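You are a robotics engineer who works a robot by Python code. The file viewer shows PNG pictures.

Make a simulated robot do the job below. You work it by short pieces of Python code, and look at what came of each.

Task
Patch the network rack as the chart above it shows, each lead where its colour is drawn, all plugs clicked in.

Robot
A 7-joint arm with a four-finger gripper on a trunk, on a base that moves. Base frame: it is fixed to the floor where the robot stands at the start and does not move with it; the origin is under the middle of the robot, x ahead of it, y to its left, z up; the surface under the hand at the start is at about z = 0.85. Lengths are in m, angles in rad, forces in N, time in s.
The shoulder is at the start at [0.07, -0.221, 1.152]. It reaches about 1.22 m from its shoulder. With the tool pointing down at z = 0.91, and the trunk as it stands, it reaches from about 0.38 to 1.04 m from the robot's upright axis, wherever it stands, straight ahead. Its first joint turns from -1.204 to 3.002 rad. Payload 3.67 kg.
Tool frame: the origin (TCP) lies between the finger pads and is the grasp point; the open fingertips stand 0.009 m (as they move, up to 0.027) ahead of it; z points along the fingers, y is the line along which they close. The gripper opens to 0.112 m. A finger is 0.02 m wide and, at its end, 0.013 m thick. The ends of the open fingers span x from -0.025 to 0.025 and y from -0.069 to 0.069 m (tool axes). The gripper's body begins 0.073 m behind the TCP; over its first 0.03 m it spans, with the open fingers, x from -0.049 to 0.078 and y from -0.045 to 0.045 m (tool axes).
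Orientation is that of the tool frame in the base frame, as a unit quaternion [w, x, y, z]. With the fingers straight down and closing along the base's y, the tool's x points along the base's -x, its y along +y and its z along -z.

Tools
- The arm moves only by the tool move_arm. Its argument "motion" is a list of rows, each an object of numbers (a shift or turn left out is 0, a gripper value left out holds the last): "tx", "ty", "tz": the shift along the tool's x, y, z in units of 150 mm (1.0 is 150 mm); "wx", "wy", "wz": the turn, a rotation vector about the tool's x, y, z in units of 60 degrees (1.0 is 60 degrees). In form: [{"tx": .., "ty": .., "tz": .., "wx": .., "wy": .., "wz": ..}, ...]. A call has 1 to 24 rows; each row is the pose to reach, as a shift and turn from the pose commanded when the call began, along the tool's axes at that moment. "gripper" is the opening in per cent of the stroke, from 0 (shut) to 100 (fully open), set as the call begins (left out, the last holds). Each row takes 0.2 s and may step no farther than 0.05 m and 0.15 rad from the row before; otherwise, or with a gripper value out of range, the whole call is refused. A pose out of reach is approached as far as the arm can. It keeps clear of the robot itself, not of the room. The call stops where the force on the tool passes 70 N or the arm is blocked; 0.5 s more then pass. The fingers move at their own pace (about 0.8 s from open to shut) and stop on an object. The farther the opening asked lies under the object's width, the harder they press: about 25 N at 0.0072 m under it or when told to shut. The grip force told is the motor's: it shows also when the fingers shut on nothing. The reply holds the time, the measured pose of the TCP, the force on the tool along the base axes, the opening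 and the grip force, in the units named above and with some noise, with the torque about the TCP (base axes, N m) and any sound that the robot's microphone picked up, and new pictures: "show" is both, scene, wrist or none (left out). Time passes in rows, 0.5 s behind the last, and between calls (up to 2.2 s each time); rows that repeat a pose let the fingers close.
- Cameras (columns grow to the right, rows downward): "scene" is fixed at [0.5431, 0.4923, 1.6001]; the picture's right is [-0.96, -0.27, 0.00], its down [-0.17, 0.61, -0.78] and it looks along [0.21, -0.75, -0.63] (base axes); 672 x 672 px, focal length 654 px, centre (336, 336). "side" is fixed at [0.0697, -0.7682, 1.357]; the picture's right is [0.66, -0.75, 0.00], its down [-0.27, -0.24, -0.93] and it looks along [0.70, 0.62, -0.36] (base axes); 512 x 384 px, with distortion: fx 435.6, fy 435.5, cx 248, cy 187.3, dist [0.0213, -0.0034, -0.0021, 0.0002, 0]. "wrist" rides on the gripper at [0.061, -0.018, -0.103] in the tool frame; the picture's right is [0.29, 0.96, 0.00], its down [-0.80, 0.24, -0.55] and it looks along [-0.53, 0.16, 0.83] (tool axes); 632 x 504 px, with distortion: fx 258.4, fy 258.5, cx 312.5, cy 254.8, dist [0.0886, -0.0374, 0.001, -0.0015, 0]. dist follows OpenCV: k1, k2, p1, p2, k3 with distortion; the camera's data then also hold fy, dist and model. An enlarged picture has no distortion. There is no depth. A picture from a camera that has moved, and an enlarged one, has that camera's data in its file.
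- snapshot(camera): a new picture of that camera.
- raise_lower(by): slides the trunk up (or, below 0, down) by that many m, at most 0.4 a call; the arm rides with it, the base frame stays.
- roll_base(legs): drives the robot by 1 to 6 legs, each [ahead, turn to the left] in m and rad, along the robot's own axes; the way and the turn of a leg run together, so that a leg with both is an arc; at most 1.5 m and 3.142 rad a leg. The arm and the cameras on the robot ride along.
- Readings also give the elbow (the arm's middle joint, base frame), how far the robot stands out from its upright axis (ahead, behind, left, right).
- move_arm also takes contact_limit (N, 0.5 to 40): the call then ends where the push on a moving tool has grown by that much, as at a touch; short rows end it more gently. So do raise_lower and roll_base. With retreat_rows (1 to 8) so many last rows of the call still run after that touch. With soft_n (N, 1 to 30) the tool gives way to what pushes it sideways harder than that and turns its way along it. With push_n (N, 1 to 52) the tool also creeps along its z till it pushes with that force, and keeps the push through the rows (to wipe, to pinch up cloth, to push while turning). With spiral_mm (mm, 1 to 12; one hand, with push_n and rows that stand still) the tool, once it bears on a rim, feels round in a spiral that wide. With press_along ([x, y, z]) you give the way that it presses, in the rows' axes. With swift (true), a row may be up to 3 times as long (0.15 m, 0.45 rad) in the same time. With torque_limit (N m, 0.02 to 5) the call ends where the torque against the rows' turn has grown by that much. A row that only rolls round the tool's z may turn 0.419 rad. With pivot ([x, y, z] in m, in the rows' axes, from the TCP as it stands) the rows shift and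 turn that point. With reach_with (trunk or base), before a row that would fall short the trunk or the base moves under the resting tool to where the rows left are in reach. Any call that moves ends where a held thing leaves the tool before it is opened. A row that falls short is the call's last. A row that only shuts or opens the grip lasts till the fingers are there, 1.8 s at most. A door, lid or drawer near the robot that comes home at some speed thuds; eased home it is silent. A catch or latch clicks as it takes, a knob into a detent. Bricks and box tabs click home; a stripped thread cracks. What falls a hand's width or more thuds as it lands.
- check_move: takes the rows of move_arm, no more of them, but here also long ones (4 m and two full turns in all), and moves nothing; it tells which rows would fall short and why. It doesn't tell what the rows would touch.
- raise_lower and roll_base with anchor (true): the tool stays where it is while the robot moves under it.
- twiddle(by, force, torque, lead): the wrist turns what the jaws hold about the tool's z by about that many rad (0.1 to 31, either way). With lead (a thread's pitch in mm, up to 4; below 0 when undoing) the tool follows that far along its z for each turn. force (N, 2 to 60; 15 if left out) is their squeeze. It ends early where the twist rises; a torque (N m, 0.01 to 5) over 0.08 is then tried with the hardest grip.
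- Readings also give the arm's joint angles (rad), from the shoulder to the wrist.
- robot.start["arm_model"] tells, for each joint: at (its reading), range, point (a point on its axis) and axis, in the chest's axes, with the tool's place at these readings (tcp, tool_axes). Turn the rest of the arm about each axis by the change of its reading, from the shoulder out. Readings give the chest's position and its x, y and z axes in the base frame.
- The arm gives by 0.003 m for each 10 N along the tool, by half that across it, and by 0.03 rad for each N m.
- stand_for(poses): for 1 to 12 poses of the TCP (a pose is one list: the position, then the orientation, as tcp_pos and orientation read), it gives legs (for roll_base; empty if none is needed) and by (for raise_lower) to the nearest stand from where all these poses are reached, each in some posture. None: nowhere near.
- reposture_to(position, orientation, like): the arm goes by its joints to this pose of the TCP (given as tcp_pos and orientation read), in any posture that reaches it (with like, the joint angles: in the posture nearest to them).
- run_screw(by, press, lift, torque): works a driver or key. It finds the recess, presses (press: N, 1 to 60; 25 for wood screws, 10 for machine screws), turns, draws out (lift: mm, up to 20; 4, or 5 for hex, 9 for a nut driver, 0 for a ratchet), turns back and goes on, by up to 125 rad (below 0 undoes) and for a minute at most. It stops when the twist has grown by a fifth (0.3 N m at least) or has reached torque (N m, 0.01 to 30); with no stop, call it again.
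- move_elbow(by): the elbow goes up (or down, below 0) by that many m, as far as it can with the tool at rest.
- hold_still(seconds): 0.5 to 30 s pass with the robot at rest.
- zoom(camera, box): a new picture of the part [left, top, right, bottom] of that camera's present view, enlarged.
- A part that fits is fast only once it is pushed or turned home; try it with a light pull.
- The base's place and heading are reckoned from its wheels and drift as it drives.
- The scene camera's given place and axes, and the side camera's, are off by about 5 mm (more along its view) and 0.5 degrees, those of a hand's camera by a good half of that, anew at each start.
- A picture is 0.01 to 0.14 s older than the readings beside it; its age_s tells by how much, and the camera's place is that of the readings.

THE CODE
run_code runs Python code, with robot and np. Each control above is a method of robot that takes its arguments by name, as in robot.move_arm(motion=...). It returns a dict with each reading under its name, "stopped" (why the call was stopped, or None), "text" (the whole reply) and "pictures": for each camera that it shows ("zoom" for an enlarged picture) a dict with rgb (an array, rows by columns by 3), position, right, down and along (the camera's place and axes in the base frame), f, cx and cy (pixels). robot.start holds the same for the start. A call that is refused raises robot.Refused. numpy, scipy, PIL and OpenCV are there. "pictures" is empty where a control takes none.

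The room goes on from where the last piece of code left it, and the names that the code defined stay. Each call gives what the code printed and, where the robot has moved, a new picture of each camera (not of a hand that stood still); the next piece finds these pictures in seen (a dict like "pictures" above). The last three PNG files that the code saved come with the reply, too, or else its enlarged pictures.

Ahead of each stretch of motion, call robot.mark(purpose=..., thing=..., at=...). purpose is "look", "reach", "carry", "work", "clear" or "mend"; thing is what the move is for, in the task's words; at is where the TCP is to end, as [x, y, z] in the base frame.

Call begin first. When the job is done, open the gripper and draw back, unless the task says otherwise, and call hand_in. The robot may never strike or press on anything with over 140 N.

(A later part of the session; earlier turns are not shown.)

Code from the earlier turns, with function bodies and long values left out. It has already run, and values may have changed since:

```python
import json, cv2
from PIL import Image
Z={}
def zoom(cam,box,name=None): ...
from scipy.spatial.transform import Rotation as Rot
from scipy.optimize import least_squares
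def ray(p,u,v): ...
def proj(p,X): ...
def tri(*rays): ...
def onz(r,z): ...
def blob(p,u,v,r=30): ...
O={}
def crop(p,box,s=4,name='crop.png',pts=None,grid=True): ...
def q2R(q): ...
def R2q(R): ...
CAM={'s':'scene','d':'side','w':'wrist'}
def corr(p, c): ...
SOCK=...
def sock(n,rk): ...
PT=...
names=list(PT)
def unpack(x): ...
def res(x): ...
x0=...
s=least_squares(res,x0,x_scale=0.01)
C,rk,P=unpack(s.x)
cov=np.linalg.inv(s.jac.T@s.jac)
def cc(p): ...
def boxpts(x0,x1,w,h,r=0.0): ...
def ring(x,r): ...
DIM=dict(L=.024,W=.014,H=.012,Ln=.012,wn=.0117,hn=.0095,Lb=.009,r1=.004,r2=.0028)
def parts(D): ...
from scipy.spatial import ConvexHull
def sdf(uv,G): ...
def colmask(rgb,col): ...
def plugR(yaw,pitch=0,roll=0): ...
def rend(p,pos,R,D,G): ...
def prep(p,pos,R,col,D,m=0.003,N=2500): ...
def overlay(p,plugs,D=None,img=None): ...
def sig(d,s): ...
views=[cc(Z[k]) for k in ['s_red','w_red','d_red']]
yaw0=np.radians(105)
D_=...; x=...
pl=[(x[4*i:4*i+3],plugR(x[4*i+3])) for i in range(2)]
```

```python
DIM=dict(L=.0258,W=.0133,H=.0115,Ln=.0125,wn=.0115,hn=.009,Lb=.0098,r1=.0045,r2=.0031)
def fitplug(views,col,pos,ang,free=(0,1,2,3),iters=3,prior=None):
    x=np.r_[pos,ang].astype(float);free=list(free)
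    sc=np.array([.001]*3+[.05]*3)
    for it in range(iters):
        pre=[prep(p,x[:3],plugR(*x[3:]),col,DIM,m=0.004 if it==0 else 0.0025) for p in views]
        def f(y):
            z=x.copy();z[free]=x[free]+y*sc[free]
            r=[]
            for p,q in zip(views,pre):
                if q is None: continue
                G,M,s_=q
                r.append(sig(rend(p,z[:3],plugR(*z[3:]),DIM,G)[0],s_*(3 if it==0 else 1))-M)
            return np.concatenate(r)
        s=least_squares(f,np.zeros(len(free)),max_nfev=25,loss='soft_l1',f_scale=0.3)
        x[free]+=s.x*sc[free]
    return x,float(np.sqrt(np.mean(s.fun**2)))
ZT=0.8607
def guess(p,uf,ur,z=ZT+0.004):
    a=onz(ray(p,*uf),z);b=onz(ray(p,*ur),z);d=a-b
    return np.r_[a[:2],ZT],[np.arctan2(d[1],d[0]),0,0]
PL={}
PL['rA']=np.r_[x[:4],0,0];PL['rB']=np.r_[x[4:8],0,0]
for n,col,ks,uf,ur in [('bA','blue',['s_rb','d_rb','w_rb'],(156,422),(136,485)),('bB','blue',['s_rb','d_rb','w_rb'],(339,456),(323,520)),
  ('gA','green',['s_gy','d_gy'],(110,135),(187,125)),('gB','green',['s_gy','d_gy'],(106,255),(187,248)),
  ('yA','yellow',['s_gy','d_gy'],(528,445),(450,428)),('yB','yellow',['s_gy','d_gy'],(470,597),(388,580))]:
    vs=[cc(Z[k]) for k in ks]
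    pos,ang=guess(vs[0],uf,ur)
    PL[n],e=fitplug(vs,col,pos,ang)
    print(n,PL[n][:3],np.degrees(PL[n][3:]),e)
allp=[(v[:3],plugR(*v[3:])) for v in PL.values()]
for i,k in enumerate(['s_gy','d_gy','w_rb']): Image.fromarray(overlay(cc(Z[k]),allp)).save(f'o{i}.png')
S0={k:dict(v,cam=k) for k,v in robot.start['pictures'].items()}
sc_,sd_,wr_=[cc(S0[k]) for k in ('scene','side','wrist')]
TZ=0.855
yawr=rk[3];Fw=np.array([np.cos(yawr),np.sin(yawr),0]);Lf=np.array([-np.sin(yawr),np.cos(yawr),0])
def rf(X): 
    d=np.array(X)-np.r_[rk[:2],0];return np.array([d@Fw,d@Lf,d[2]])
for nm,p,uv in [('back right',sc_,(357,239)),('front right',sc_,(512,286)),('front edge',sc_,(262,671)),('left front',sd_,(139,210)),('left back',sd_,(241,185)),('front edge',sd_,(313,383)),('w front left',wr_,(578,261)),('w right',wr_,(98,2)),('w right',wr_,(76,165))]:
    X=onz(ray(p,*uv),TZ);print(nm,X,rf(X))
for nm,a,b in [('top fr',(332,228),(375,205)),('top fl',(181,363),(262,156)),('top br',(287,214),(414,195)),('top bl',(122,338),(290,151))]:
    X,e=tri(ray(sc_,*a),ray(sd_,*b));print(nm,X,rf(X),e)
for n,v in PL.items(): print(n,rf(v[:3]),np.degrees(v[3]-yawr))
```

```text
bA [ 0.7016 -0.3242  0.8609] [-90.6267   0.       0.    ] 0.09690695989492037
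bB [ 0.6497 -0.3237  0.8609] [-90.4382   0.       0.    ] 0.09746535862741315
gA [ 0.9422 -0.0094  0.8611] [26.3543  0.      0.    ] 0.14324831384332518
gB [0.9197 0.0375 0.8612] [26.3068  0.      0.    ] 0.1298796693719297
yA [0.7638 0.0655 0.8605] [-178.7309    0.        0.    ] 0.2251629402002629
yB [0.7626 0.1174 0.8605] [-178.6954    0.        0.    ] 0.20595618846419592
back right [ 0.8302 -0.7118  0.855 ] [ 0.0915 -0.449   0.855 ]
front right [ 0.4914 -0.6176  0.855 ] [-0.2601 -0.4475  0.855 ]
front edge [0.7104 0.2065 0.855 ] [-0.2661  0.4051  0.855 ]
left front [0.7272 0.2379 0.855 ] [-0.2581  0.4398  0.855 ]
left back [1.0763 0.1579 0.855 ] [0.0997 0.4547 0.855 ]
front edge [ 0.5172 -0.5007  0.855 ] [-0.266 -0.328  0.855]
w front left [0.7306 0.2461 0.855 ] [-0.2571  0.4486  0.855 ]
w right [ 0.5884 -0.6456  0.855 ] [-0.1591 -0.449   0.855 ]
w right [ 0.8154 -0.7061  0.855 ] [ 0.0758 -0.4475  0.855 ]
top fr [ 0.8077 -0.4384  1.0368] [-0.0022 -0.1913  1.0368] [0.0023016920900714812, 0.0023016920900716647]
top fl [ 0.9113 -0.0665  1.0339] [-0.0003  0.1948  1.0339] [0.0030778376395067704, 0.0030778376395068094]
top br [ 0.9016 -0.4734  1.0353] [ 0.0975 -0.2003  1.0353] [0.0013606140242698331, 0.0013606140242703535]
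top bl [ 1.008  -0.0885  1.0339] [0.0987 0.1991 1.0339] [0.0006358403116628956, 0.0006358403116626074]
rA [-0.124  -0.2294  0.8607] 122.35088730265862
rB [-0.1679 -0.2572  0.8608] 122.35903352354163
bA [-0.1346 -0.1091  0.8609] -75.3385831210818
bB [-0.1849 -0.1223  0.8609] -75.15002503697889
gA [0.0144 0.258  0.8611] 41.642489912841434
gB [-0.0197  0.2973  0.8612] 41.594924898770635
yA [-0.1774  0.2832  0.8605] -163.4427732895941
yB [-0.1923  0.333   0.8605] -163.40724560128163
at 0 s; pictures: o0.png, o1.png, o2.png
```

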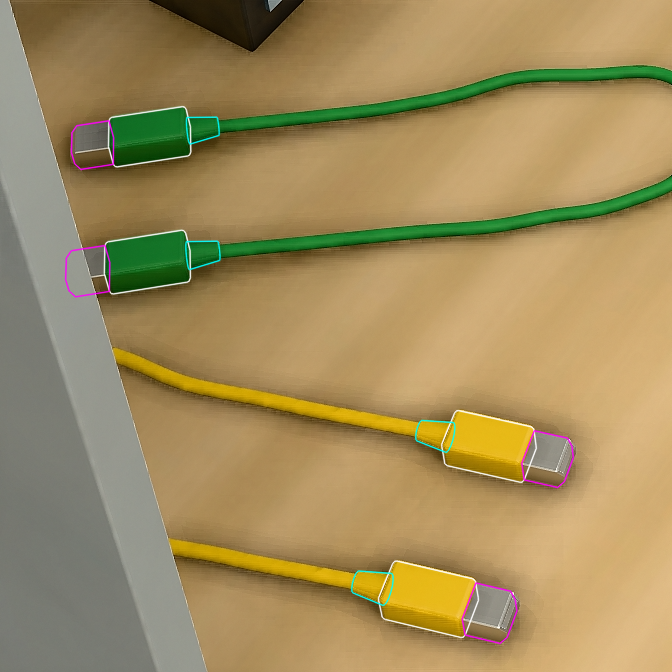

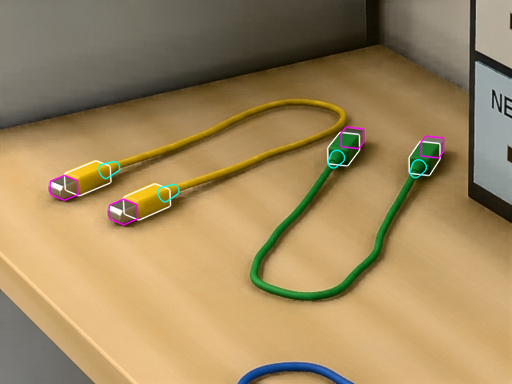

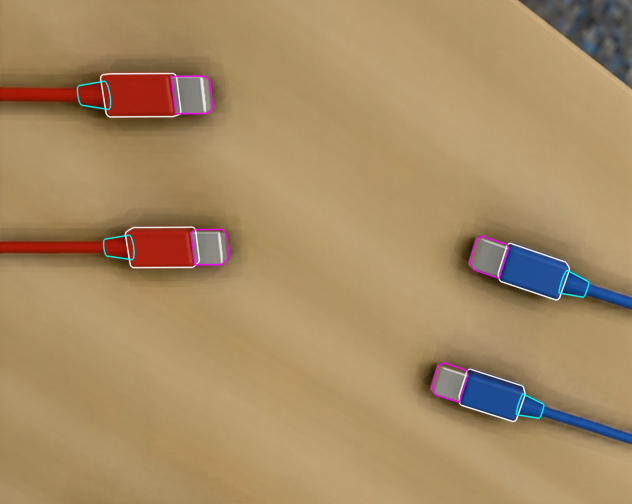

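```python
def bf(f,l,z): return np.r_[rk[:2],0]+f*Fw+l*Lf+np.array([0,0,z])
def ortho(p,z=0.857,res=0.001,fr=(0.11,-0.29),lr=(0.47,-0.47)):
    ff=np.arange(fr[0],fr[1],-res);ll=np.arange(lr[0],lr[1],-res)
    L_,F_=np.meshgrid(ll,ff)
    X=np.r_[rk[:2],z]+F_[...,None]*Fw+L_[...,None]*Lf
    uv=proj(p,X.reshape(-1,3)).reshape(*F_.shape,2).astype(np.float32)
    return cv2.remap(p['rgb'],uv[...,0],uv[...,1],cv2.INTER_LINEAR)
o1=ortho(sc_);o2=ortho(sd_)
Image.fromarray(np.vstack([o1,o2])).save('ortho.png')
# blue lead length from the scene picture
pts=[(372,376),(368,386),(362,398),(357,411),(352,425),(347,436),(346,444),(350,452),(359,456),(369,455),(377,449),(383,437),(390,424),(394,409),(398,395),(401,383)]
W_=np.array([onz(ray(sc_,*u),0.857) for u in pts]);print('blue',np.linalg.norm(np.diff(W_,axis=0),axis=1).sum())
pts=[(399,308),(397,296),(393,283),(390,273),(393,266),(402,263),(412,264),(418,270),(422,281),(424,293),(427,307)]
W_=np.array([onz(ray(sc_,*u),0.857) for u in pts]);print('red',np.linalg.norm(np.diff(W_,axis=0),axis=1).sum())
st=robot.start;T0=np.array(st['tcp_pos']);R0=q2R(st['orientation'])
def toolray(p,u,v,T=T0,R=R0):
    o,d=ray(p,u,v);return R.T@(o-T),R.T@d
def onplane(r,ax,val):
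    o,d=r;return o+d*(val-o[ax])/d[ax]
g1=cc(Z['s_g1']);g2=cc(Z['s_g2']);dg=cc(Z['d_g1'])
for uv in [(76,441),(80,315),(100,279)]:
    print('box',uv,[onplane(toolray(g1,*uv),1,y) for y in (0.02,0.01,0,-0.02)],onplane(toolray(g1,*uv),0,-0.049))
for uv in [(160,566),(250,575),(296,581),(388,592)]: print('tip outer',onplane(toolray(g2,*uv),1,0.069))
for uv in [(463,358),(420,357),(277,342),(483,170)]: print('pad far',onplane(toolray(g2,*uv),1,-0.056))
for uv in [(137,346),(160,341),(168,339),(191,333),(136,267),(190,259)]: print('pad side',onplane(toolray(dg,*uv),1,0.056))
for uv in [(177,196),(261,207),(123,257),(323,283)]: print('pivots',onplane(toolray(dg,*uv),0,0.03),onplane(toolray(dg,*uv),0,0.027))
```

```text
blue 0.3675885895064911
red 0.33804752882863814
box (76, 441) [array([-0.0455,  0.02  , -0.0909]), array([-0.0473,  0.01  , -0.0872]), array([-0.0491,  0.    , -0.0835]), array([-0.0527, -0.02  , -0.0762])] [-0.049   0.0006 -0.0838]
box (80, 315) [array([-0.0462,  0.02  , -0.1236]), array([-0.048 ,  0.01  , -0.1203]), array([-0.0498,  0.    , -0.117 ]), array([-0.0535, -0.02  , -0.1104])] [-0.049   0.0045 -0.1185]
box (100, 279) [array([-0.0415,  0.02  , -0.133 ]), array([-0.0432,  0.01  , -0.1298]), array([-0.045 ,  0.    , -0.1267]), array([-0.0485, -0.02  , -0.1203])] [-0.049  -0.0228 -0.1194]
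tip outer [-0.0228  0.069   0.0044]
tip outer [-0.003   0.069   0.0039]
tip outer [0.007  0.069  0.0041]
tip outer [0.027  0.069  0.0041]
pad far [ 0.0265 -0.056   0.0051]
pad far [ 0.0163 -0.056   0.006 ]
pad far [-0.0182 -0.056   0.0061]
pad far [ 0.0262 -0.056  -0.0408]
pad side [0.0279 0.056  0.0055]
pad side [0.0069 0.056  0.0059]
pad side [-0.0006  0.056   0.0058]
pad side [-0.0227  0.056   0.0056]
pad side [ 0.0289  0.056  -0.0405]
pad side [-0.0206  0.056  -0.0396]
pivots [ 0.03    0.0254 -0.082 ] [ 0.027   0.0279 -0.0816]
pivots [ 0.03   -0.0308 -0.0799] [ 0.027  -0.0287 -0.0795]
pivots [ 0.03    0.065  -0.0455] [ 0.027   0.0677 -0.0449]
pivots [ 0.03  -0.071 -0.045] [ 0.027  -0.0691 -0.0444]
at 0 s; pictures: ortho.png
```

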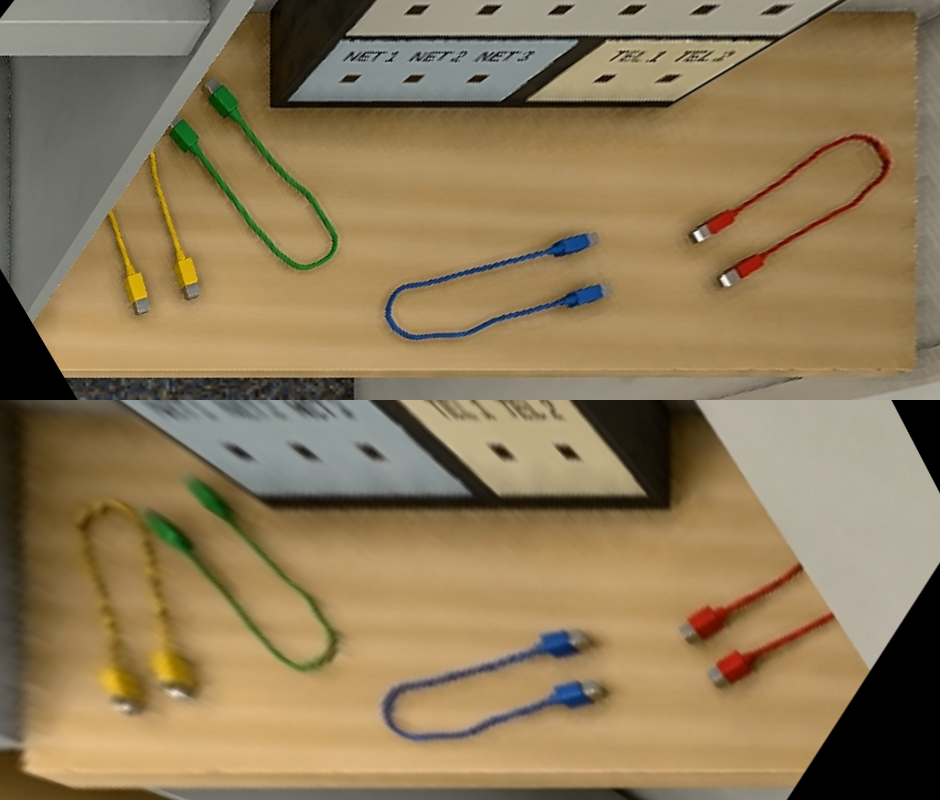

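```python
def zoom(cam,box,name=None):
    r=robot.zoom(camera=cam,box=[int(round(b)) for b in box])
    p=r['pictures']['zoom'];p['cam']=cam
    if name: Z[name]=p
    return p
zoom('wrist',[80,135,230,300],'w_fl')
zoom('wrist',[395,220,555,400],'w_fr')
zoom('side',[240,70,344,148],'d_f')
```

```text
at 0 s; pictures: 023_zoom.png, 024_zoom.png, 025_zoom.png
```

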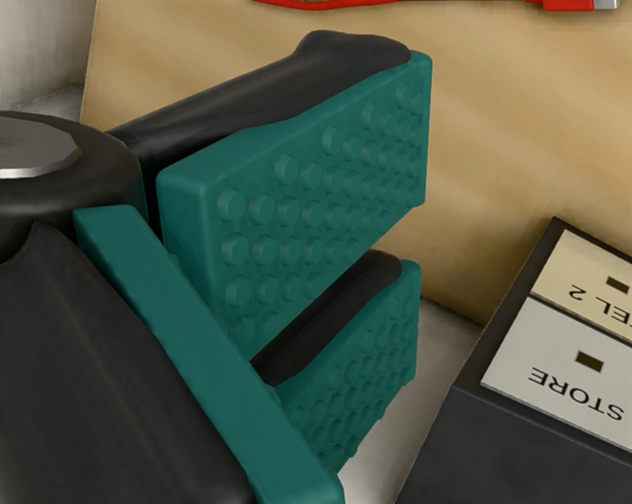

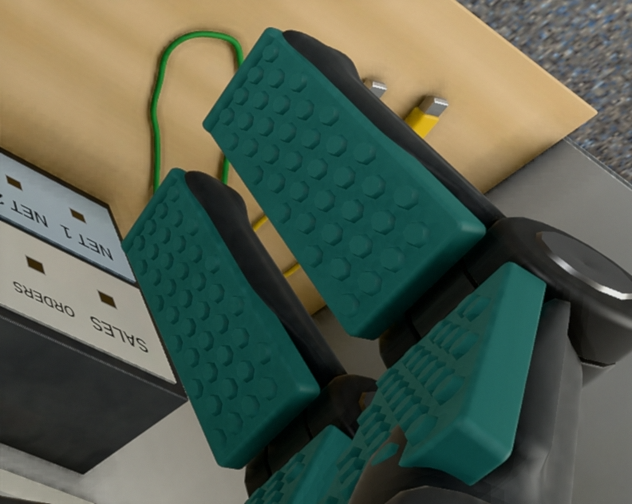

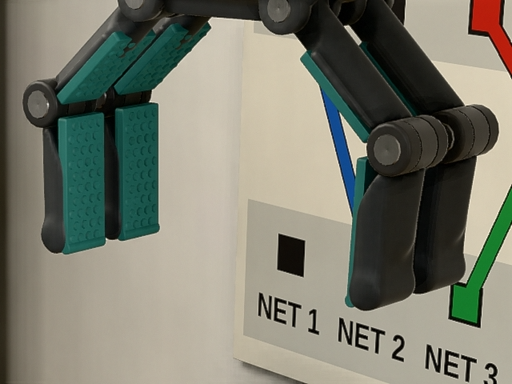

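```python
for k in Z: Z[k]['T']=T0;Z[k]['R']=R0;Z[k]['view']=0
GP=[('w_fl',431,55,1,-1),('w_fl',425,204,2,-1),('w_fl',420,263,-2,-1),('w_fl',415,377,-1,-1),
    ('w_fr',268,27,1,1),('w_fr',203,126,2,1),('w_fr',173,168,-2,1),('w_fr',121,243,-1,1),
    ('d_f',68,254,1,1),('d_f',105,245,2,1),('d_f',123,240,-2,1),('d_f',160,232,-1,1),('s_g2',463,358,1,-1)]
EXTRA=[]
def solveBA(verbose=True):
    global C,rk,Fw,Lf,yawr,GG,VN,BAP
    names=list(PT)
    used=set([k for l in O.values() for k,_,_ in l]+[k for l in PT.values() for k,_,_ in l]+[g[0] for g in GP])
    vws=sorted(set(Z[k]['view'] for k in used if Z[k]['cam']=='wrist'));nv=len(vws)
    def un(x): return dict(scene=x[0:6],side=x[6:12],wrist=x[12:18]),x[18:24],x[24:28],dict(zip(vws,x[28:28+6*nv].reshape(-1,6))),x[28+6*nv:].reshape(-1,3)
    def res(x):
        C,rk,g,V,P=un(x);r=[]
        c0={k:corr(Z[k],C[Z[k]['cam']]) for k in used}
        cz={k:(corr(c0[k],V[Z[k]['view']]) if Z[k]['cam']=='wrist' else c0[k]) for k in used}
        for n,l in O.items():
            for k,u,v in l: r+=list((proj(cz[k],sock(n,rk))[0]-[u,v])/0.5)
        for n,X in zip(names,P):
            for k,u,v in PT[n]: r+=list((proj(cz[k],X)[0]-[u,v])/1.5)
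        for k,u,v,ix,sy in GP:
            X=np.array([np.sign(ix)*(g[0] if abs(ix)==1 else g[1]),sy*g[2],g[3]])
            r+=list((proj(c0[k],Z[k]['T']+Z[k]['R']@X)[0]-[u,v])/2.5)
        r+=list((g-[.0248,.0052,.056,.008])/[.0005,.0005,.0006,.001])
        r+=[(rk[4]-.06)/.00005,(rk[5]-.08)/.0001]
        for c,s in (('scene',1),('side',1),('wrist',.55)):
            r+=list(C[c][:3]/(np.array([.004,.004,.007])*s))+list(C[c][3:]/(0.007*s))
        for v in V.values(): r+=list(v[:3]/.0005)+list(v[3:]/.0015)
        return np.array(r)
    x0=np.r_[C['scene'],C['side'],C['wrist'],rk,[.0248,.0052,.056,.008],np.zeros(6*nv),np.concatenate([tri(*[ray(cc(Z[k]),u,v) for k,u,v in PT[n]])[0] for n in names])]
    s=least_squares(res,x0,x_scale=0.01)
    C,rk,GG,VN,P=un(s.x);BAP=dict(zip(names,P))
    yawr=rk[3];Fw=np.array([np.cos(yawr),np.sin(yawr),0]);Lf=np.array([-np.sin(yawr),np.cos(yawr),0])
    if verbose:
        print(C,'\nrack',rk,np.degrees(rk[3]),'grip',GG,'cost',s.cost,len(s.fun),'max',np.abs(s.fun).max())
        print('sd',np.sqrt(np.diag(np.linalg.inv(s.jac.T@s.jac)))[12:28])
        for k,v in VN.items(): print('view',k,v*1000)
    return s
s=solveBA()
for n,col,ks in [('rA','red',['s_red','w_red','d_red']),('rB','red',['s_red','w_red','d_red']),('bA','blue',['s_rb','d_rb','w_rb']),('bB','blue',['s_rb','d_rb','w_rb']),('gA','green',['s_gy','d_gy']),('gB','green',['s_gy','d_gy']),('yA','yellow',['s_gy','d_gy']),('yB','yellow',['s_gy','d_gy'])]:
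    PL[n],e=fitplug([cc(Z[k]) for k in ks],col,PL[n][:3]+[0,0,-0.003],PL[n][3:]);print(n,PL[n][:3],np.degrees(PL[n][3]),rf(PL[n][:3]),round(e,3))
AM=st['arm_model']
def fk(q,chest=np.array([0,0,1.152]),Rc=np.eye(3)):
    R=np.eye(3);t=np.zeros(3);pts=[]
    for i in range(7):
        a=np.array(AM['axis'][i]);a/=np.linalg.norm(a);p=np.array(AM['point'][i])
        pts.append(R@p+t)
        Ri=Rot.from_rotvec(a*(q[i]-AM['at'][i])).as_matrix()
        t=R@(p-Ri@p)+t;R=R@Ri
    return chest+Rc@(R@np.array(AM['tcp'])+t),Rc@R@np.array(AM['tool_axes']).T,chest+np.array(pts)@Rc.T
print(fk(AM['at']))
```

```text
{'scene': array([-0.    ,  0.0009, -0.0022, -0.0067,  0.0012,  0.0079]), 'side': array([ 0.0013, -0.0025,  0.003 ,  0.0051, -0.0003,  0.0012]), 'wrist': array([-0.0019, -0.0021,  0.0056,  0.0029, -0.0003, -0.0002])} 
rack [ 0.8614 -0.2552  0.8966 -0.2669  0.06    0.08  ] -15.290797397253614 grip [0.025  0.0049 0.0563 0.0076] cost 15.637145092067987 186 max 1.4669132852072457
sd [0.0003 0.0006 0.001  0.0018 0.0019 0.0016 0.0006 0.0006 0.0011 0.002  0.     0.0001 0.0002 0.0002 0.0004 0.0009]
view 0 [ 0.328   0.1897 -0.1651  0.1886  0.5872 -0.3202]
rA [ 0.6813 -0.444   0.858 ] 106.93919488841755 [-0.1238 -0.2296  0.858 ] 0.112
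rB [ 0.6316 -0.4592  0.858 ] 106.96062327935513 [-0.1678 -0.2574  0.858 ] 0.112
bA [ 0.7028 -0.3251  0.858 ] -90.62978696965092 [-0.1345 -0.1092  0.858 ] 0.105
bB [ 0.6509 -0.3245  0.858 ] -90.48499153974814 [-0.1847 -0.1224  0.858 ] 0.104
gA [ 0.9434 -0.0102  0.8581] 26.345326047219373 [0.0145 0.2579 0.8581] 0.143
gB [0.9208 0.0367 0.8582] 26.3001526333392 [-0.0196  0.2972  0.8582] 0.13
yA [0.7648 0.0647 0.8576] -178.7444876778042 [-0.1775  0.2831  0.8576] 0.226
yB [0.7636 0.1166 0.8576] -178.67576073853053 [-0.1924  0.3329  0.8576] 0.206
(array([ 0.645 , -0.3492,  1.2104]), array([[-1.    , -0.0001,  0.0001],
       [-0.0001,  1.    , -0.0004],
       [-0.0001, -0.0004, -1.    ]]), array([[ 0.0698, -0.1358,  1.1521],
       [ 0.0698, -0.2211,  1.1522],
       [ 0.1054, -0.2322,  1.3037],
       [ 0.2233, -0.2652,  1.6484],
       [ 0.3707, -0.2952,  1.6004],
       [ 0.645 , -0.3491,  1.4319],
       [ 0.645 , -0.3491,  1.3769]]))
at 0 s; pictures: none, as the robot has not moved
```

```python
from scipy.interpolate import CubicSpline, PchipInterpolator
TIP=0.0262; TZ=0.852; ZT=TZ+DIM['H']/2
rad=np.radians
def toolR(h,th,roll=0.0):
    # h: heading in the rack frame, th: lean of the fingers toward the heading
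    a=h+yawr;f=np.array([np.cos(a),np.sin(a),0]);u=np.array([0,0,1.])
    z=np.sin(th)*f-np.cos(th)*u;x=-np.cos(th)*f-np.sin(th)*u
    return Rot.from_rotvec(f*roll).as_matrix()@np.stack([x,np.cross(z,x),z],1)
def w2pose(w): return bf(*w[:3]),toolR(*w[3:])
def pose2w(T,R,near=0.0):
    y=R[:,1];h=np.arctan2(-y[0],y[1])-yawr;h=near+(h-near+np.pi)%(2*np.pi)-np.pi
    a=h+yawr;f=np.array([np.cos(a),np.sin(a),0])
    roll=np.arcsin(y[2]);R1=Rot.from_rotvec(-f*roll).as_matrix()@R
    return np.r_[rf(T),h,np.arctan2(R1[:,2]@f,-R1[2,2]),roll]
LAST=dict(r=robot.start,h=0.0);LOG=[]
def cur():
    r=LAST['r'];return np.array(r['tcp_pos']),q2R(r['orientation'])
def curw(): return pose2w(*cur(),near=LAST['h'])
def bx(x0,x1,y0,y1,z0,z1,st=0.006):
    g=[np.linspace(a,b,max(2,int(abs(b-a)/st)+1)) for a,b in((x0,x1),(y0,y1),(z0,z1))]
    return np.stack(np.meshgrid(*g),-1).reshape(-1,3)
def cyl(r,z0,z1):
    a=np.linspace(0,2*np.pi,24,endpoint=False);return np.concatenate([np.stack([r*np.cos(a),r*np.sin(a),np.full(24,z)],1) for z in np.linspace(z0,z1,6)])
def tipz(w): return -0.027+np.sqrt(0.054**2-(w/2-0.016)**2)
def hand(w):
    t=tipz(w);P={}
    fs=[]
    for s in(1,-1):
        fs+=[bx(-.025,.025,s*w/2,s*(w/2+.014),t-.046,t),bx(-.027,.027,s*(w/2+.004),s*(w/2+.021),t-.059,t-.042)]
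    P['fingers']=np.concatenate(fs)
    P['body']=np.r_[bx(-.031,.031,-.038,.038,-.135,-.071),cyl(.038,-.17,-.12)]
    P['box']=bx(-.049,-.03,-.015,.015,-.125,-.084)
    P['cam']=bx(.03,.094,-.042,.002,-.135,-.092)
    P['wrist']=cyl(.06,-.28,-.185)
    return P
OBST=dict(rack=((0,.1),(-.196,.196),(.85,1.033)),back=((.093,.3),(-.6,.6),(0,2)),left=((-.27,.3),(.448,.6),(0,2)),right=((-.31,.3),(-.55,-.447),(0,2)))
def clear(ws,w,table=True):
    H=hand(w);out={}
    B=np.stack([Fw,Lf,[0,0,1]],1)
    for i,wp in enumerate(ws):
        T,R=w2pose(wp)
        for pn,P in H.items():
            X=(P@R.T+T-np.r_[rk[:2],0])@B
            for on,b in OBST.items():
                b=np.array(b);q=np.maximum(b[:,0]-X,X-b[:,1])
                d=(np.linalg.norm(np.maximum(q,0),axis=1)+np.minimum(q.max(1),0)).min()
                if d<out.get(on,(9,))[0]: out[on]=(round(float(d),4),pn,i)
            d=X[:,2].min()-TZ
            if d<out.get('table',(9,))[0]: out['table']=(round(float(d),4),pn,i)
    return out
def path(wps,v=0.04,om=0.13,nmin=4,n=None,start=None):
    W=np.array([curw() if start is None else start]+[np.r_[w,np.zeros(6-len(w))] for w in wps])
    d=np.sqrt((np.diff(W[:,:3],axis=0)**2).sum(1)+(np.diff(W[:,3:],axis=0)**2).sum(1)*(v/om)**2)+1e-9
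    s=np.r_[0,np.cumsum(d)];sp=PchipInterpolator(s,W,axis=0)
    ss=np.linspace(0,s[-1],400);Q=sp(ss)
    c=np.r_[0,np.cumsum(np.maximum(np.linalg.norm(np.diff(Q[:,:3],axis=0),axis=1)/v,np.linalg.norm(np.diff(Q[:,3:],axis=0),axis=1)/om)+1e-9)]
    N=n or int(min(24,max(nmin,np.ceil(c[-1]+3))))
    k=np.arange(N)+.5;ramp=min(3.0,N/2);sp_=np.minimum(1,np.minimum(k,N-k)/ramp);tt=np.cumsum(sp_)/sp_.sum()
    return sp(np.interp(tt*c[-1],c,ss))
def rows(ws):
    T,R=cur();out=[]
    for w in ws:
        T1,R1=w2pose(w);t=R.T@(T1-T)/0.15;r=Rot.from_matrix(R.T@R1).as_rotvec()/(np.pi/3)
        out.append(dict(tx=float(t[0]),ty=float(t[1]),tz=float(t[2]),wx=float(r[0]),wy=float(r[1]),wz=float(r[2])))
    return out
def fmtw(w): return 'f %.4f l %.4f z %.4f h %.2f th %.2f roll %.2f'%(*w[:3],*np.degrees(w[3:]))
def took(r,h=None):
    LAST['r']=r;LOG.append(r)
    if h is not None: LAST['h']=h
    w=curw();LAST['h']=w[3]
    F=np.array(r['ft_force'])
    print('t',r['time'],fmtw(w),'| F(f,l,z)',np.round([F@Fw,F@Lf,F[2]],1),'| open',r['opening'],'grip',r['grasp_force'],'| stopped',r['stopped'])
    print('  q',r['joint angles'],'torque',r['wrist_torque'])
    known=('time','tcp_pos','orientation','ft_force','wrist_torque','opening','grasp_force','joint angles','elbow','trunk travel','robot x','stands out','chest')
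    for line in r['text'].split('\n'):
        if not line.startswith(known): print('  >',line)
    return r
def go(ws,grip=None,**kw):
    if grip is not None: kw['gripper']=float(np.clip(grip/0.112*100,0,100))
    return took(robot.move_arm(motion=rows(ws),**kw),ws[-1][3])
def graspw(pl,th,p,c=0.001,dh=0.0,dy=0.0):
    P=rf(pl[:3]);h=pl[3]-yawr;f=np.array([np.cos(h),np.sin(h)])
    mid=P[:2]-f*DIM['L']/2
    h+=dh;f=np.array([np.cos(h),np.sin(h)]);l=np.array([-f[1],f[0]])
    xy=mid+f*(DIM['L']/2-p-0.025*np.cos(th)-TIP*np.sin(th))+l*dy
    return np.r_[xy,TZ+c+0.025*abs(np.sin(th))+TIP*np.cos(th),h,th,0]
def mark(purpose,thing,w): robot.mark(purpose=purpose,thing=thing,at=[float(round(a,4)) for a in bf(*w[:3])])
print(fmtw(curw()))
g=graspw(PL['gA'],0,0.004,c=0.002,dh=rad(-8),dy=0.003);print(fmtw(g),clear([g],0.032))
hov=g+[-0.004,0.006,0.045,0,0,0]
ws=path([[-0.11,0.13,1.10,rad(27),0],[-0.045,0.245,1.0,g[3],0],hov])
print(len(ws),clear(ws[:4],0.112),clear(ws[4:],0.032))
print(robot.check_move(motion=rows(ws))['text'])
```

```text
f -0.1835 l -0.1479 z 1.2107 h 15.29 th 0.00 roll -0.11
f -0.0102 l 0.2429 z 0.8802 h 33.64 th 0.00 roll 0.00 {'rack': (0.0068, 'body', 0), 'back': (0.0434, 'wrist', 0), 'left': (0.1452, 'wrist', 0), 'right': (0.6029, 'cam', 0), 'table': (0.0012, 'fingers', 0)}
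18 {'rack': (0.1896, 'fingers', 3), 'back': (0.201, 'wrist', 3), 'left': (0.4251, 'fingers', 3), 'right': (0.2238, 'fingers', 0), 'table': (0.3262, 'fingers', 3)} {'rack': (0.014, 'body', 13), 'back': (0.0474, 'wrist', 13), 'left': (0.1392, 'wrist', 13), 'right': (0.3512, 'cam', 0), 'table': (0.0462, 'fingers', 13)}
every row is in reach
at 0 s; pictures: scene, wrist, side
```

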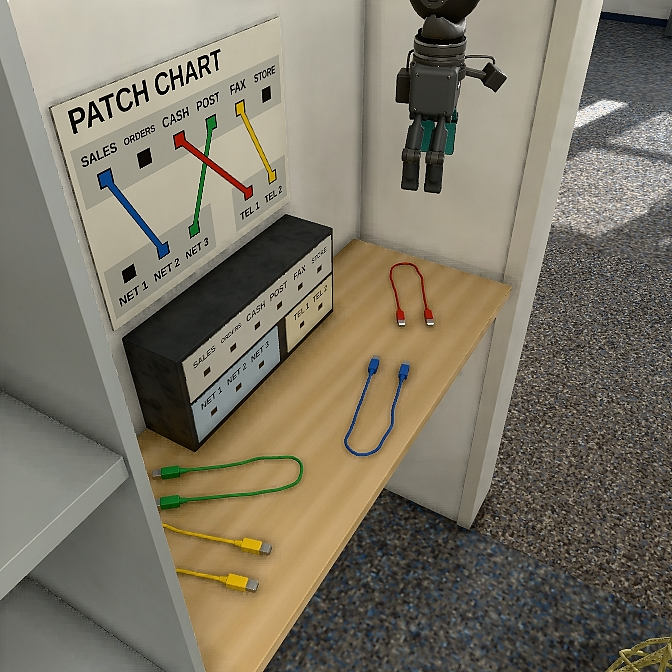

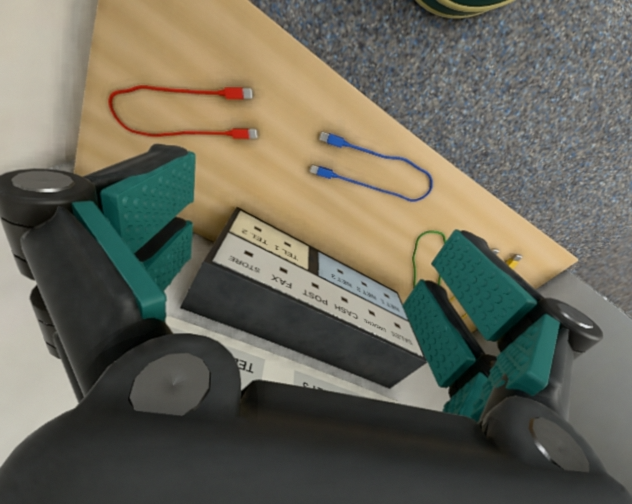

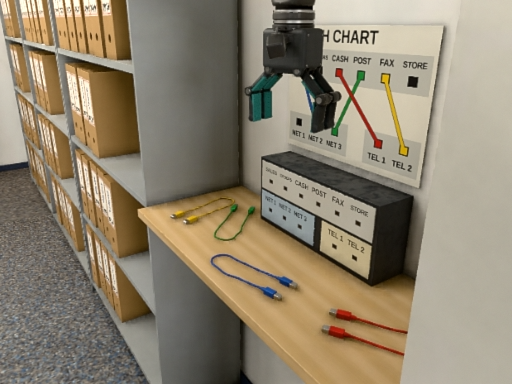

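```python
mark('reach','green lead, first plug',g)
r=go(ws,grip=0.032)
print(fmtw(hov))
print(r['text'])
```

```text
t 4.2 f -0.0150 l 0.2506 z 0.9247 h 33.59 th -0.02 roll -0.11 | F(f,l,z) [-0.6 -0.3  0.2] | open 0.0325 grip 0.0 | stopped None
  q [2.152, -0.225, 0.108, 1.192, 0.037, -0.946, -0.096] torque [0.01, -0.01, -0.01]
  > joints allow a turn about the tool's z of: [1.047, -3.491]
f -0.0142 l 0.2489 z 0.9252 h 33.64 th 0.00 roll 0.00
time: 4.2
tcp_pos: [0.913, -0.0095, 0.9247]
orientation: [0.0, -0.159, 0.987, -0.001]
ft_force: [-0.6, -0.1, 0.2]
wrist_torque: [0.01, -0.01, -0.01]
opening: 0.0325
grasp_force: 0.0
joint angles: [2.152, -0.225, 0.108, 1.192, 0.037, -0.946, -0.096]
elbow: [0.5135, -0.1018, 1.4]
joints allow a turn about the tool's z of: [1.047, -3.491]
trunk travel left (down, up): [-0.6, 0.24]
robot x, y, heading: [0.0005, -0.0002, 0.0]
stands out: [0.974, 0.28, 0.3, 0.302]
chest position: [0.0, -0.0003, 1.152]
chest axes: [[1.0, 0.0, -0.0001], [0.0, 1.0, 0.0002], [0.0001, -0.0002, 1.0]]
at 4 s; pictures: scene, wrist, side
```

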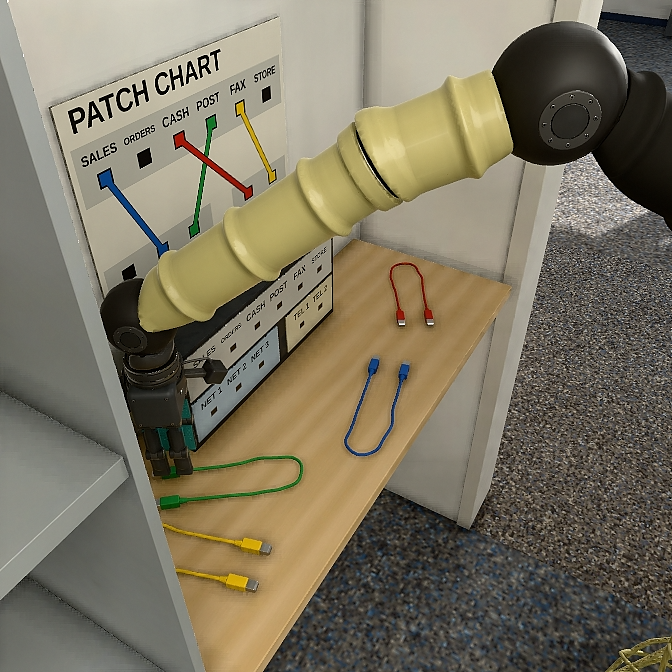

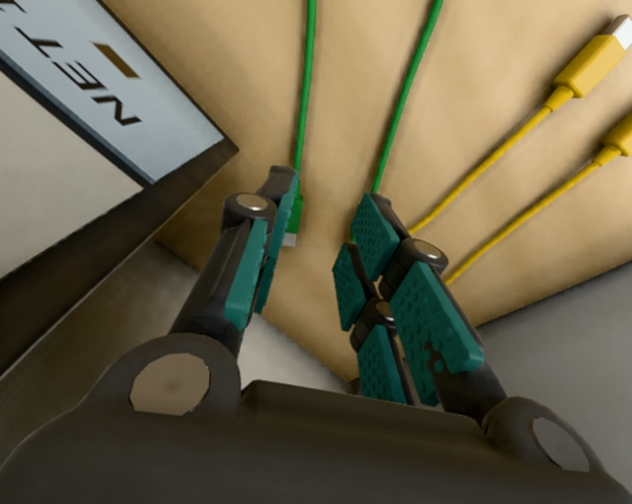

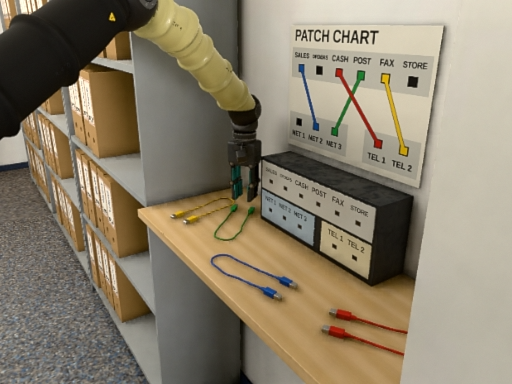

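```python
NV=dict(n=0)
def zoom(cam,box,name=None):
    r=robot.zoom(camera=cam,box=[int(round(b)) for b in box])
    p=r['pictures']['zoom'];p['cam']=cam;p['T'],p['R']=cur();p['view']=len(LOG)
    if name: Z[name]=p
    return p
def snap(cam,name=None):
    r=robot.snapshot(camera=cam)
    p=r['pictures'][cam];p['cam']=cam;p['T'],p['R']=cur();p['view']=len(LOG)
    if name: Z[name]=p
    return p
allp=[(v[:3],plugR(*v[3:])) for v in PL.values()]
def drawsock(p,a):
    for n in SOCK:
        X=sock(n,rk)+np.array([[0,0,1.]])*np.array([[.00475],[.00475],[-.00475],[-.00475]])+Lf*np.array([[.006],[-.006],[-.006],[.006]])
        if ((X-p['position'])@p['along']).min()<0.02: continue
        uv=proj(p,X)
        if np.abs(uv).max()<3000: cv2.polylines(a,[np.round(uv*16).astype(np.int32)],True,(0,255,0),1,cv2.LINE_AA,4)
    return a
def drawpads(p,a,w=None):
    T,R=p['T'],p['R'];w=w or LAST['r']['opening'];t=tipz(w)
    for s in(1,-1):
        for x0,x1 in((.005,.025),(-.025,-.005)):
            X=np.array([[x0,s*w/2,t],[x1,s*w/2,t],[x1,s*w/2,t-.046],[x0,s*w/2,t-.046]])@R.T+T
            cv2.polylines(a,[np.round(proj(p,X)*16).astype(np.int32)],True,(255,255,0),1,cv2.LINE_AA,4)
    return a
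def show(p,name,plugs=(),pads=True):
    q=cc(p);a=overlay(q,[pl for pl in plugs if (pl[0]-q['position'])@q['along']>0.05]);a=drawsock(q,a)
    if pads:a=drawpads(q,a)
    Image.fromarray(a).save(name)
p1=zoom('wrist',[230,150,420,340],'w1a');p2=zoom('scene',[125,395,237,507],'s1a');p3=zoom('side',[205,160,291,224],'d1a')
for i,p in enumerate((p1,p2,p3)): show(p,f'o{i}.png',allp)
for a in (60,75,90,110,130):
    print(a,robot.check_move(motion=[dict(wz=a/60)])['text'][:400])
```

```text
60 every row is in reach
75 every row is in reach
90 every row is in reach
110 every row is in reach
130 every row is in reach
at 4 s; pictures: scene, wrist, side, o0.png, o1.png, o2.png
```

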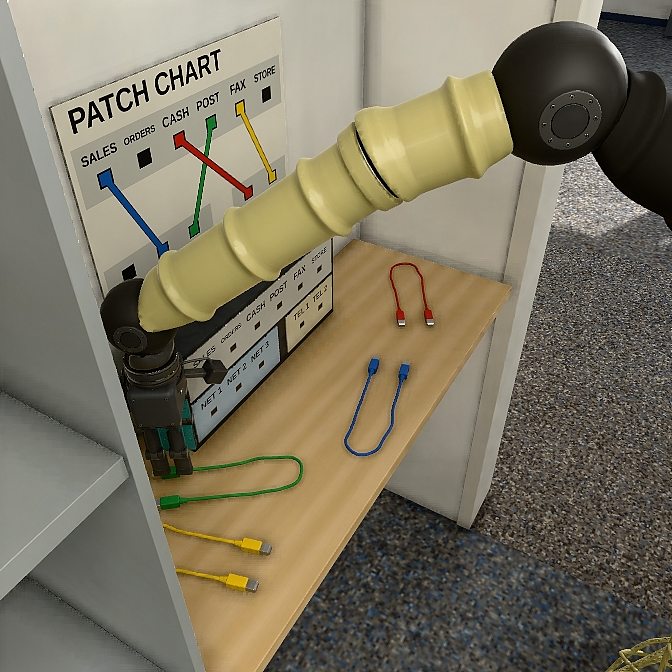

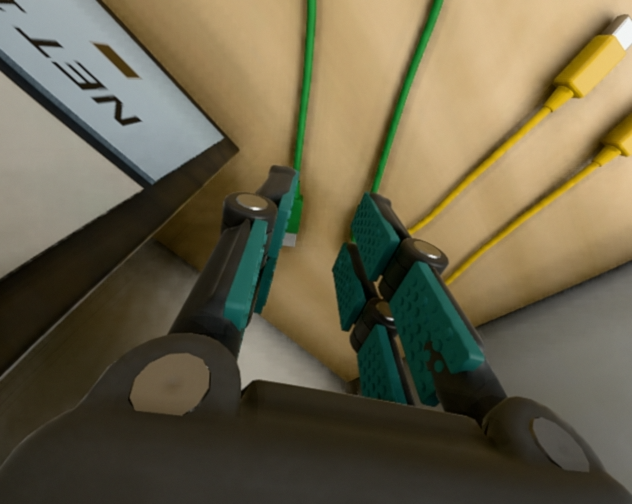

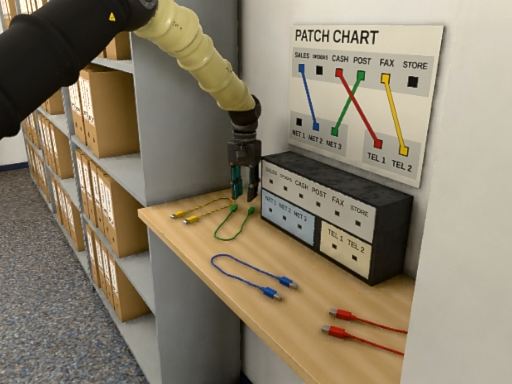

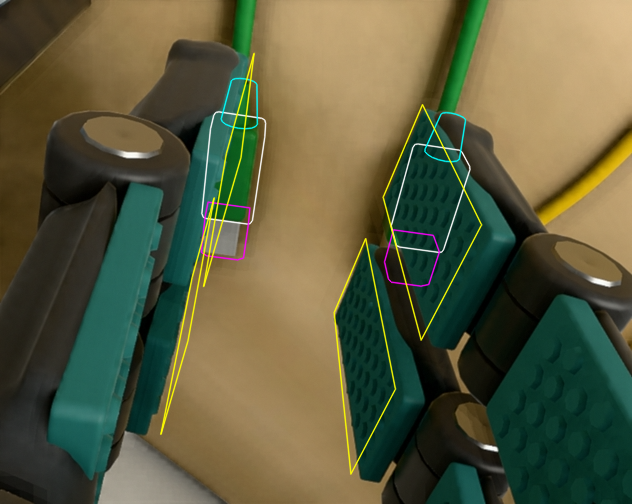

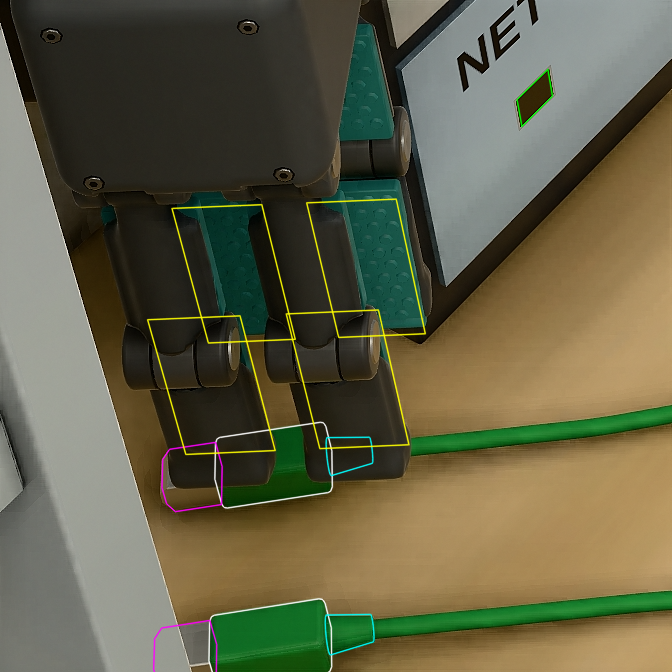

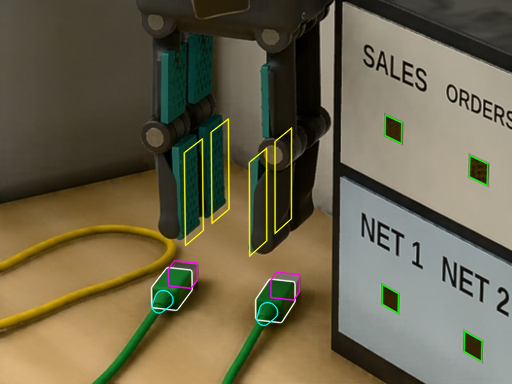

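```python
p4=zoom('wrist',[60,20,260,200],'w1b');p5=zoom('wrist',[500,0,632,170],'w1c')
show(p4,'o0.png',allp,False);show(p5,'o1.png',allp,False)
Image.fromarray(p3['rgb']).resize((1024,768),Image.BICUBIC).save('o2.png')
```

```text
at 4 s; pictures: o0.png, o1.png, o2.png
```

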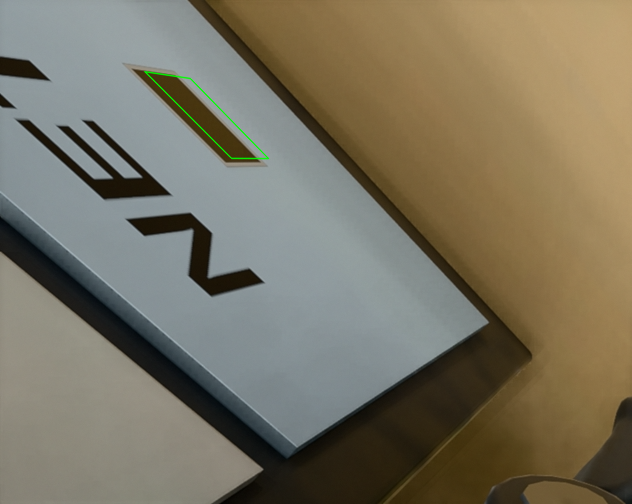

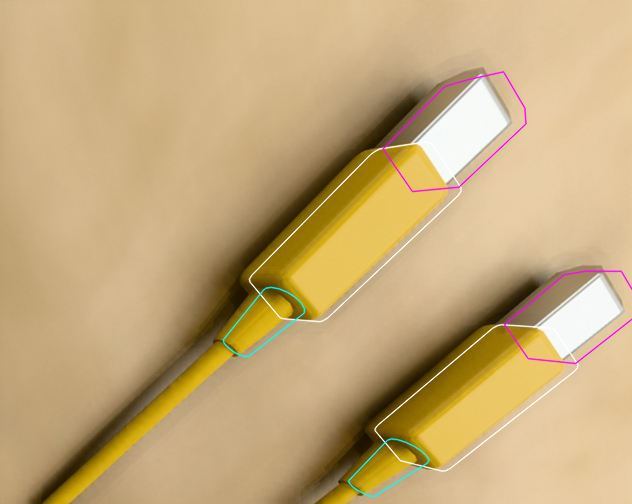

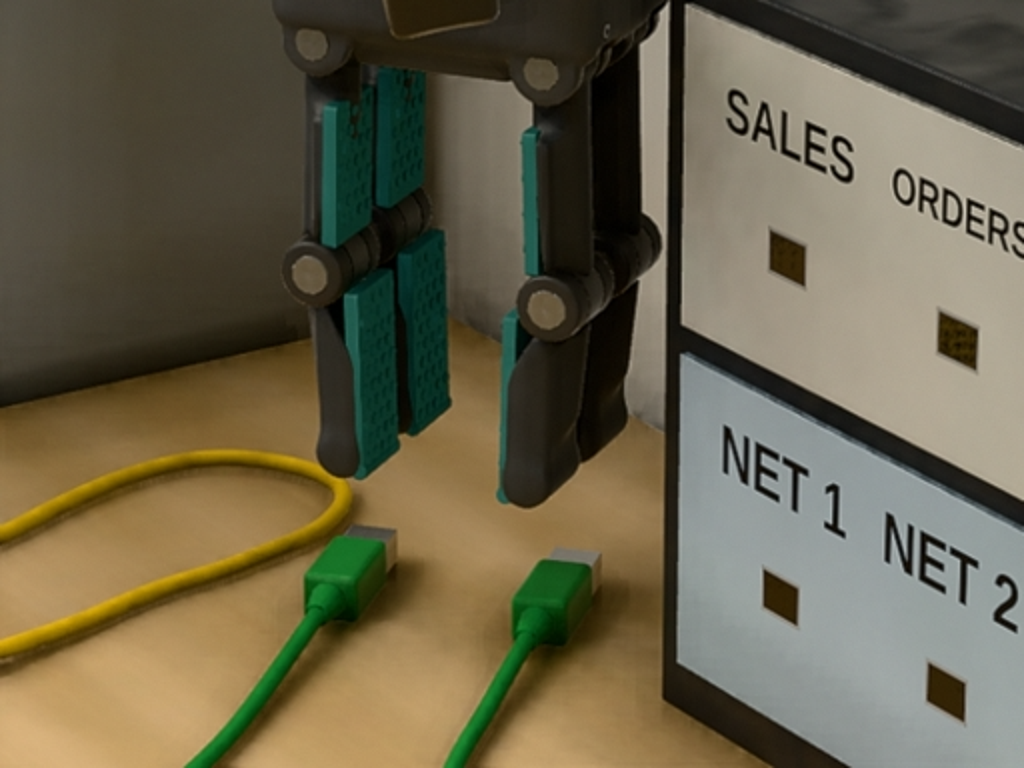

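```python
b=blob(p4,197,117,90);O['NET1'].append(('w1b',b[0],b[1]));print(b)
PT['net_bl']=[('w1b',488,322),('s1a',447,285),('d1a',338.2,330.7)]
PT['net_tl']=[('w1b',297,448),('s1a',402,69),('d1a',340.2,175.7),('s_r1',72,518)]
PT['pan_bl']+=[('w1b',262,469)]
COL=dict(r='red',g='green',b='blue',y='yellow')
def plugobs(n,k):
    v=cc(Z[k]);x,e=fitplug([v],COL[n[0]],PL[n][:3],PL[n][3:],free=(0,1,3))
    c=x[:3]-plugR(*x[3:])[:,0]*DIM['L']/2;u=proj(v,c)[0];return (k,u[0],u[1])
for n,ks in dict(yA=['s_gy','d_gy','w1c'],yB=['s_gy','d_gy','w1c'],bA=['s_rb','d_rb','w_rb'],bB=['s_rb','d_rb','w_rb'],rA=['s_red','d_red','w_red'],rB=['s_red','d_red','w_red'],gA=['s_gy','d1a'],gB=['s_gy','d1a']).items():
    PT['c_'+n]=[plugobs(n,k) for k in ks]
# rigid marks of the gripper: (picture,u,v,kind,sign)
RG=[('s_g1',178,313,'s1',-1),('s_g1',330,326,'s1',1),('s_g1',166,480,'s2',-1),('s_g1',313,493,'s2',1),
    ('s1a',51,36,'s1',-1),('s1a',247,27,'s1',1),('s1a',94,183,'s2',-1),('s1a',284,175,'s2',1),
    ('d_g1',177,196,'cap',1),('d_g1',261,207,'cap',-1),('d1a',154.8,21.8,'cap',1),('d1a',270.3,36.3,'cap',-1)]
RG0=np.array([.02,.037,-.125,.02,.037,-.085,.03,.028,-.079])
def rgp(m,kind,s):
    if kind=='s1':return np.array([s*m[0],m[1],m[2]])
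    if kind=='s2':return np.array([s*m[3],m[4],m[5]])
    return np.array([m[6],s*m[7],m[8]])
def mv(p,d):
    q=dict(p);R=Rot.from_rotvec(d[3:]).as_matrix()
    q['position']=p['T']+d[:3]+R@(p['position']-p['T'])
    for a in('right','down','along'):q[a]=R@p[a]
    return q
def solveBA(verbose=True):
    global C,rk,Fw,Lf,yawr,GG,VN,BAP,RGm
    names=list(PT)
    used=set([k for l in O.values() for k,_,_ in l]+[k for l in PT.values() for k,_,_ in l]+[g[0] for g in GP+RG])
    vws=sorted(set(Z[k]['view'] for k in used));nv=len(vws)
    def un(x): return dict(scene=x[0:6],side=x[6:12],wrist=x[12:18]),x[18:24],x[24:28],x[28:37],dict(zip(vws,x[37:37+6*nv].reshape(-1,6))),x[37+6*nv:].reshape(-1,3)
    def res(x):
        C,rk,g,m,V,P=un(x);r=[]
        cz={k:corr(Z[k],C[Z[k]['cam']]) for k in used}
        cz={k:(mv(c,V[c['view']]) if c['cam']=='wrist' else c) for k,c in cz.items()}
        def tp(k,X):
            d=V[Z[k]['view']];return Z[k]['T']+d[:3]+Rot.from_rotvec(d[3:]).as_matrix()@Z[k]['R']@X
        for n,l in O.items():
            for k,u,v in l: r+=list((proj(cz[k],sock(n,rk))[0]-[u,v])/(0.5 if Z[k]['view']==0 else 1.0))
        for n,X in zip(names,P):
            for k,u,v in PT[n]: r+=list((proj(cz[k],X)[0]-[u,v])/1.5)
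        for k,u,v,ix,sy in GP:
            X=np.array([np.sign(ix)*(g[0] if abs(ix)==1 else g[1]),sy*g[2],g[3]])
            r+=list((proj(cz[k],tp(k,X))[0]-[u,v])/2.5)
        for k,u,v,kind,s_ in RG: r+=list((proj(cz[k],tp(k,rgp(m,kind,s_)))[0]-[u,v])/1.0)
        r+=list((g-[.0248,.0052,.056,.008])/[.0005,.0005,.001,.001])+list((m-RG0)/.006)
        r+=[(rk[4]-.06)/.00005,(rk[5]-.08)/.0001]
        for c,s in (('scene',1),('side',1),('wrist',.55)):
            r+=list(C[c][:3]/(np.array([.004,.004,.007])*s))+list(C[c][3:]/(0.007*s))
        for v in V.values(): r+=list(v[:3]/.0005)+list(v[3:]/.002)
        return np.array(r)
    x0=np.r_[C['scene'],C['side'],C['wrist'],rk,[.0248,.0052,.056,.008],RG0,np.zeros(6*nv),np.concatenate([tri(*[ray(cc(Z[k]),u,v) for k,u,v in PT[n]])[0] for n in names])]
    s=least_squares(res,x0,x_scale=0.01,loss='soft_l1',f_scale=2.0)
    C,rk,GG,RGm,VN,P=un(s.x);BAP=dict(zip(names,P))
    yawr=rk[3];Fw=np.array([np.cos(yawr),np.sin(yawr),0]);Lf=np.array([-np.sin(yawr),np.cos(yawr),0])
    if verbose:
        print(C,'\nrack',rk,np.degrees(rk[3]),'grip',GG,RGm,'cost',s.cost,len(s.fun),'max',np.abs(s.fun).max())
        print('sd',np.sqrt(np.diag(np.linalg.inv(s.jac.T@s.jac)))[12:28])
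        for k,v in VN.items(): print('view',k,v*1000)
    return s
s=solveBA()
for n in BAP: print(n,rf(BAP[n]))
```

```text
(np.float64(196.9529269764635), np.float64(116.18919734459867), np.int64(3314))
{'scene': array([-0.002 ,  0.001 , -0.0009, -0.0067,  0.0029,  0.0092]), 'side': array([-0.0005, -0.0016,  0.0024,  0.005 ,  0.0028,  0.0011]), 'wrist': array([-0.0022, -0.0022,  0.0058,  0.0026,  0.0014,  0.0017])} 
rack [ 0.862  -0.2565  0.8956 -0.2689  0.06    0.08  ] -15.409520374509219 grip [0.025  0.0049 0.0564 0.0078] [ 0.019   0.0402 -0.1302  0.019   0.0398 -0.0879  0.0245  0.0283 -0.0783] cost 42.30176582142619 287 max 3.1495638874674796
sd [0.0003 0.0006 0.0009 0.0017 0.0019 0.0015 0.0005 0.0005 0.0011 0.0014 0.     0.0001 0.0002 0.0002 0.0003 0.0009]
view 0 [ 0.0994 -0.3433 -0.5127 -2.4646 -0.6178 -1.0441]
view 1 [-0.1354  0.297   0.4989  3.7161  2.9256  0.3712]
rA_nl [-0.125  -0.2172  0.8609]
rA_nr [-0.1349 -0.2231  0.8612]
rB_nl [-0.169  -0.2449  0.8608]
rB_nr [-0.1789 -0.2509  0.8611]
pan_tr [-0.     -0.1894  1.0234]
pan_br [ 0.0007 -0.1899  0.9472]
tel_br [ 0.0007 -0.1903  0.8644]
tel_tl [ 0.0001 -0.0453  0.9404]
pan_tl [0.0003 0.1898 1.0222]
pan_bl [0.0008 0.1902 0.9473]
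net_bl [-0.0001  0.1902  0.8651]
net_tl [-0.0001  0.1904  0.9414]
c_yA [-0.1639  0.2859  0.8542]
c_yB [-0.1788  0.3356  0.8539]
c_bA [-0.1379 -0.0966  0.8567]
c_bB [-0.1882 -0.1097  0.8567]
c_rA [-0.1171 -0.2404  0.8565]
c_rB [-0.1611 -0.2682  0.8565]
c_gA [0.0049 0.2494 0.8569]
c_gB [-0.0291  0.2886  0.857 ]
at 4 s; pictures: none, as the robot has not moved
```

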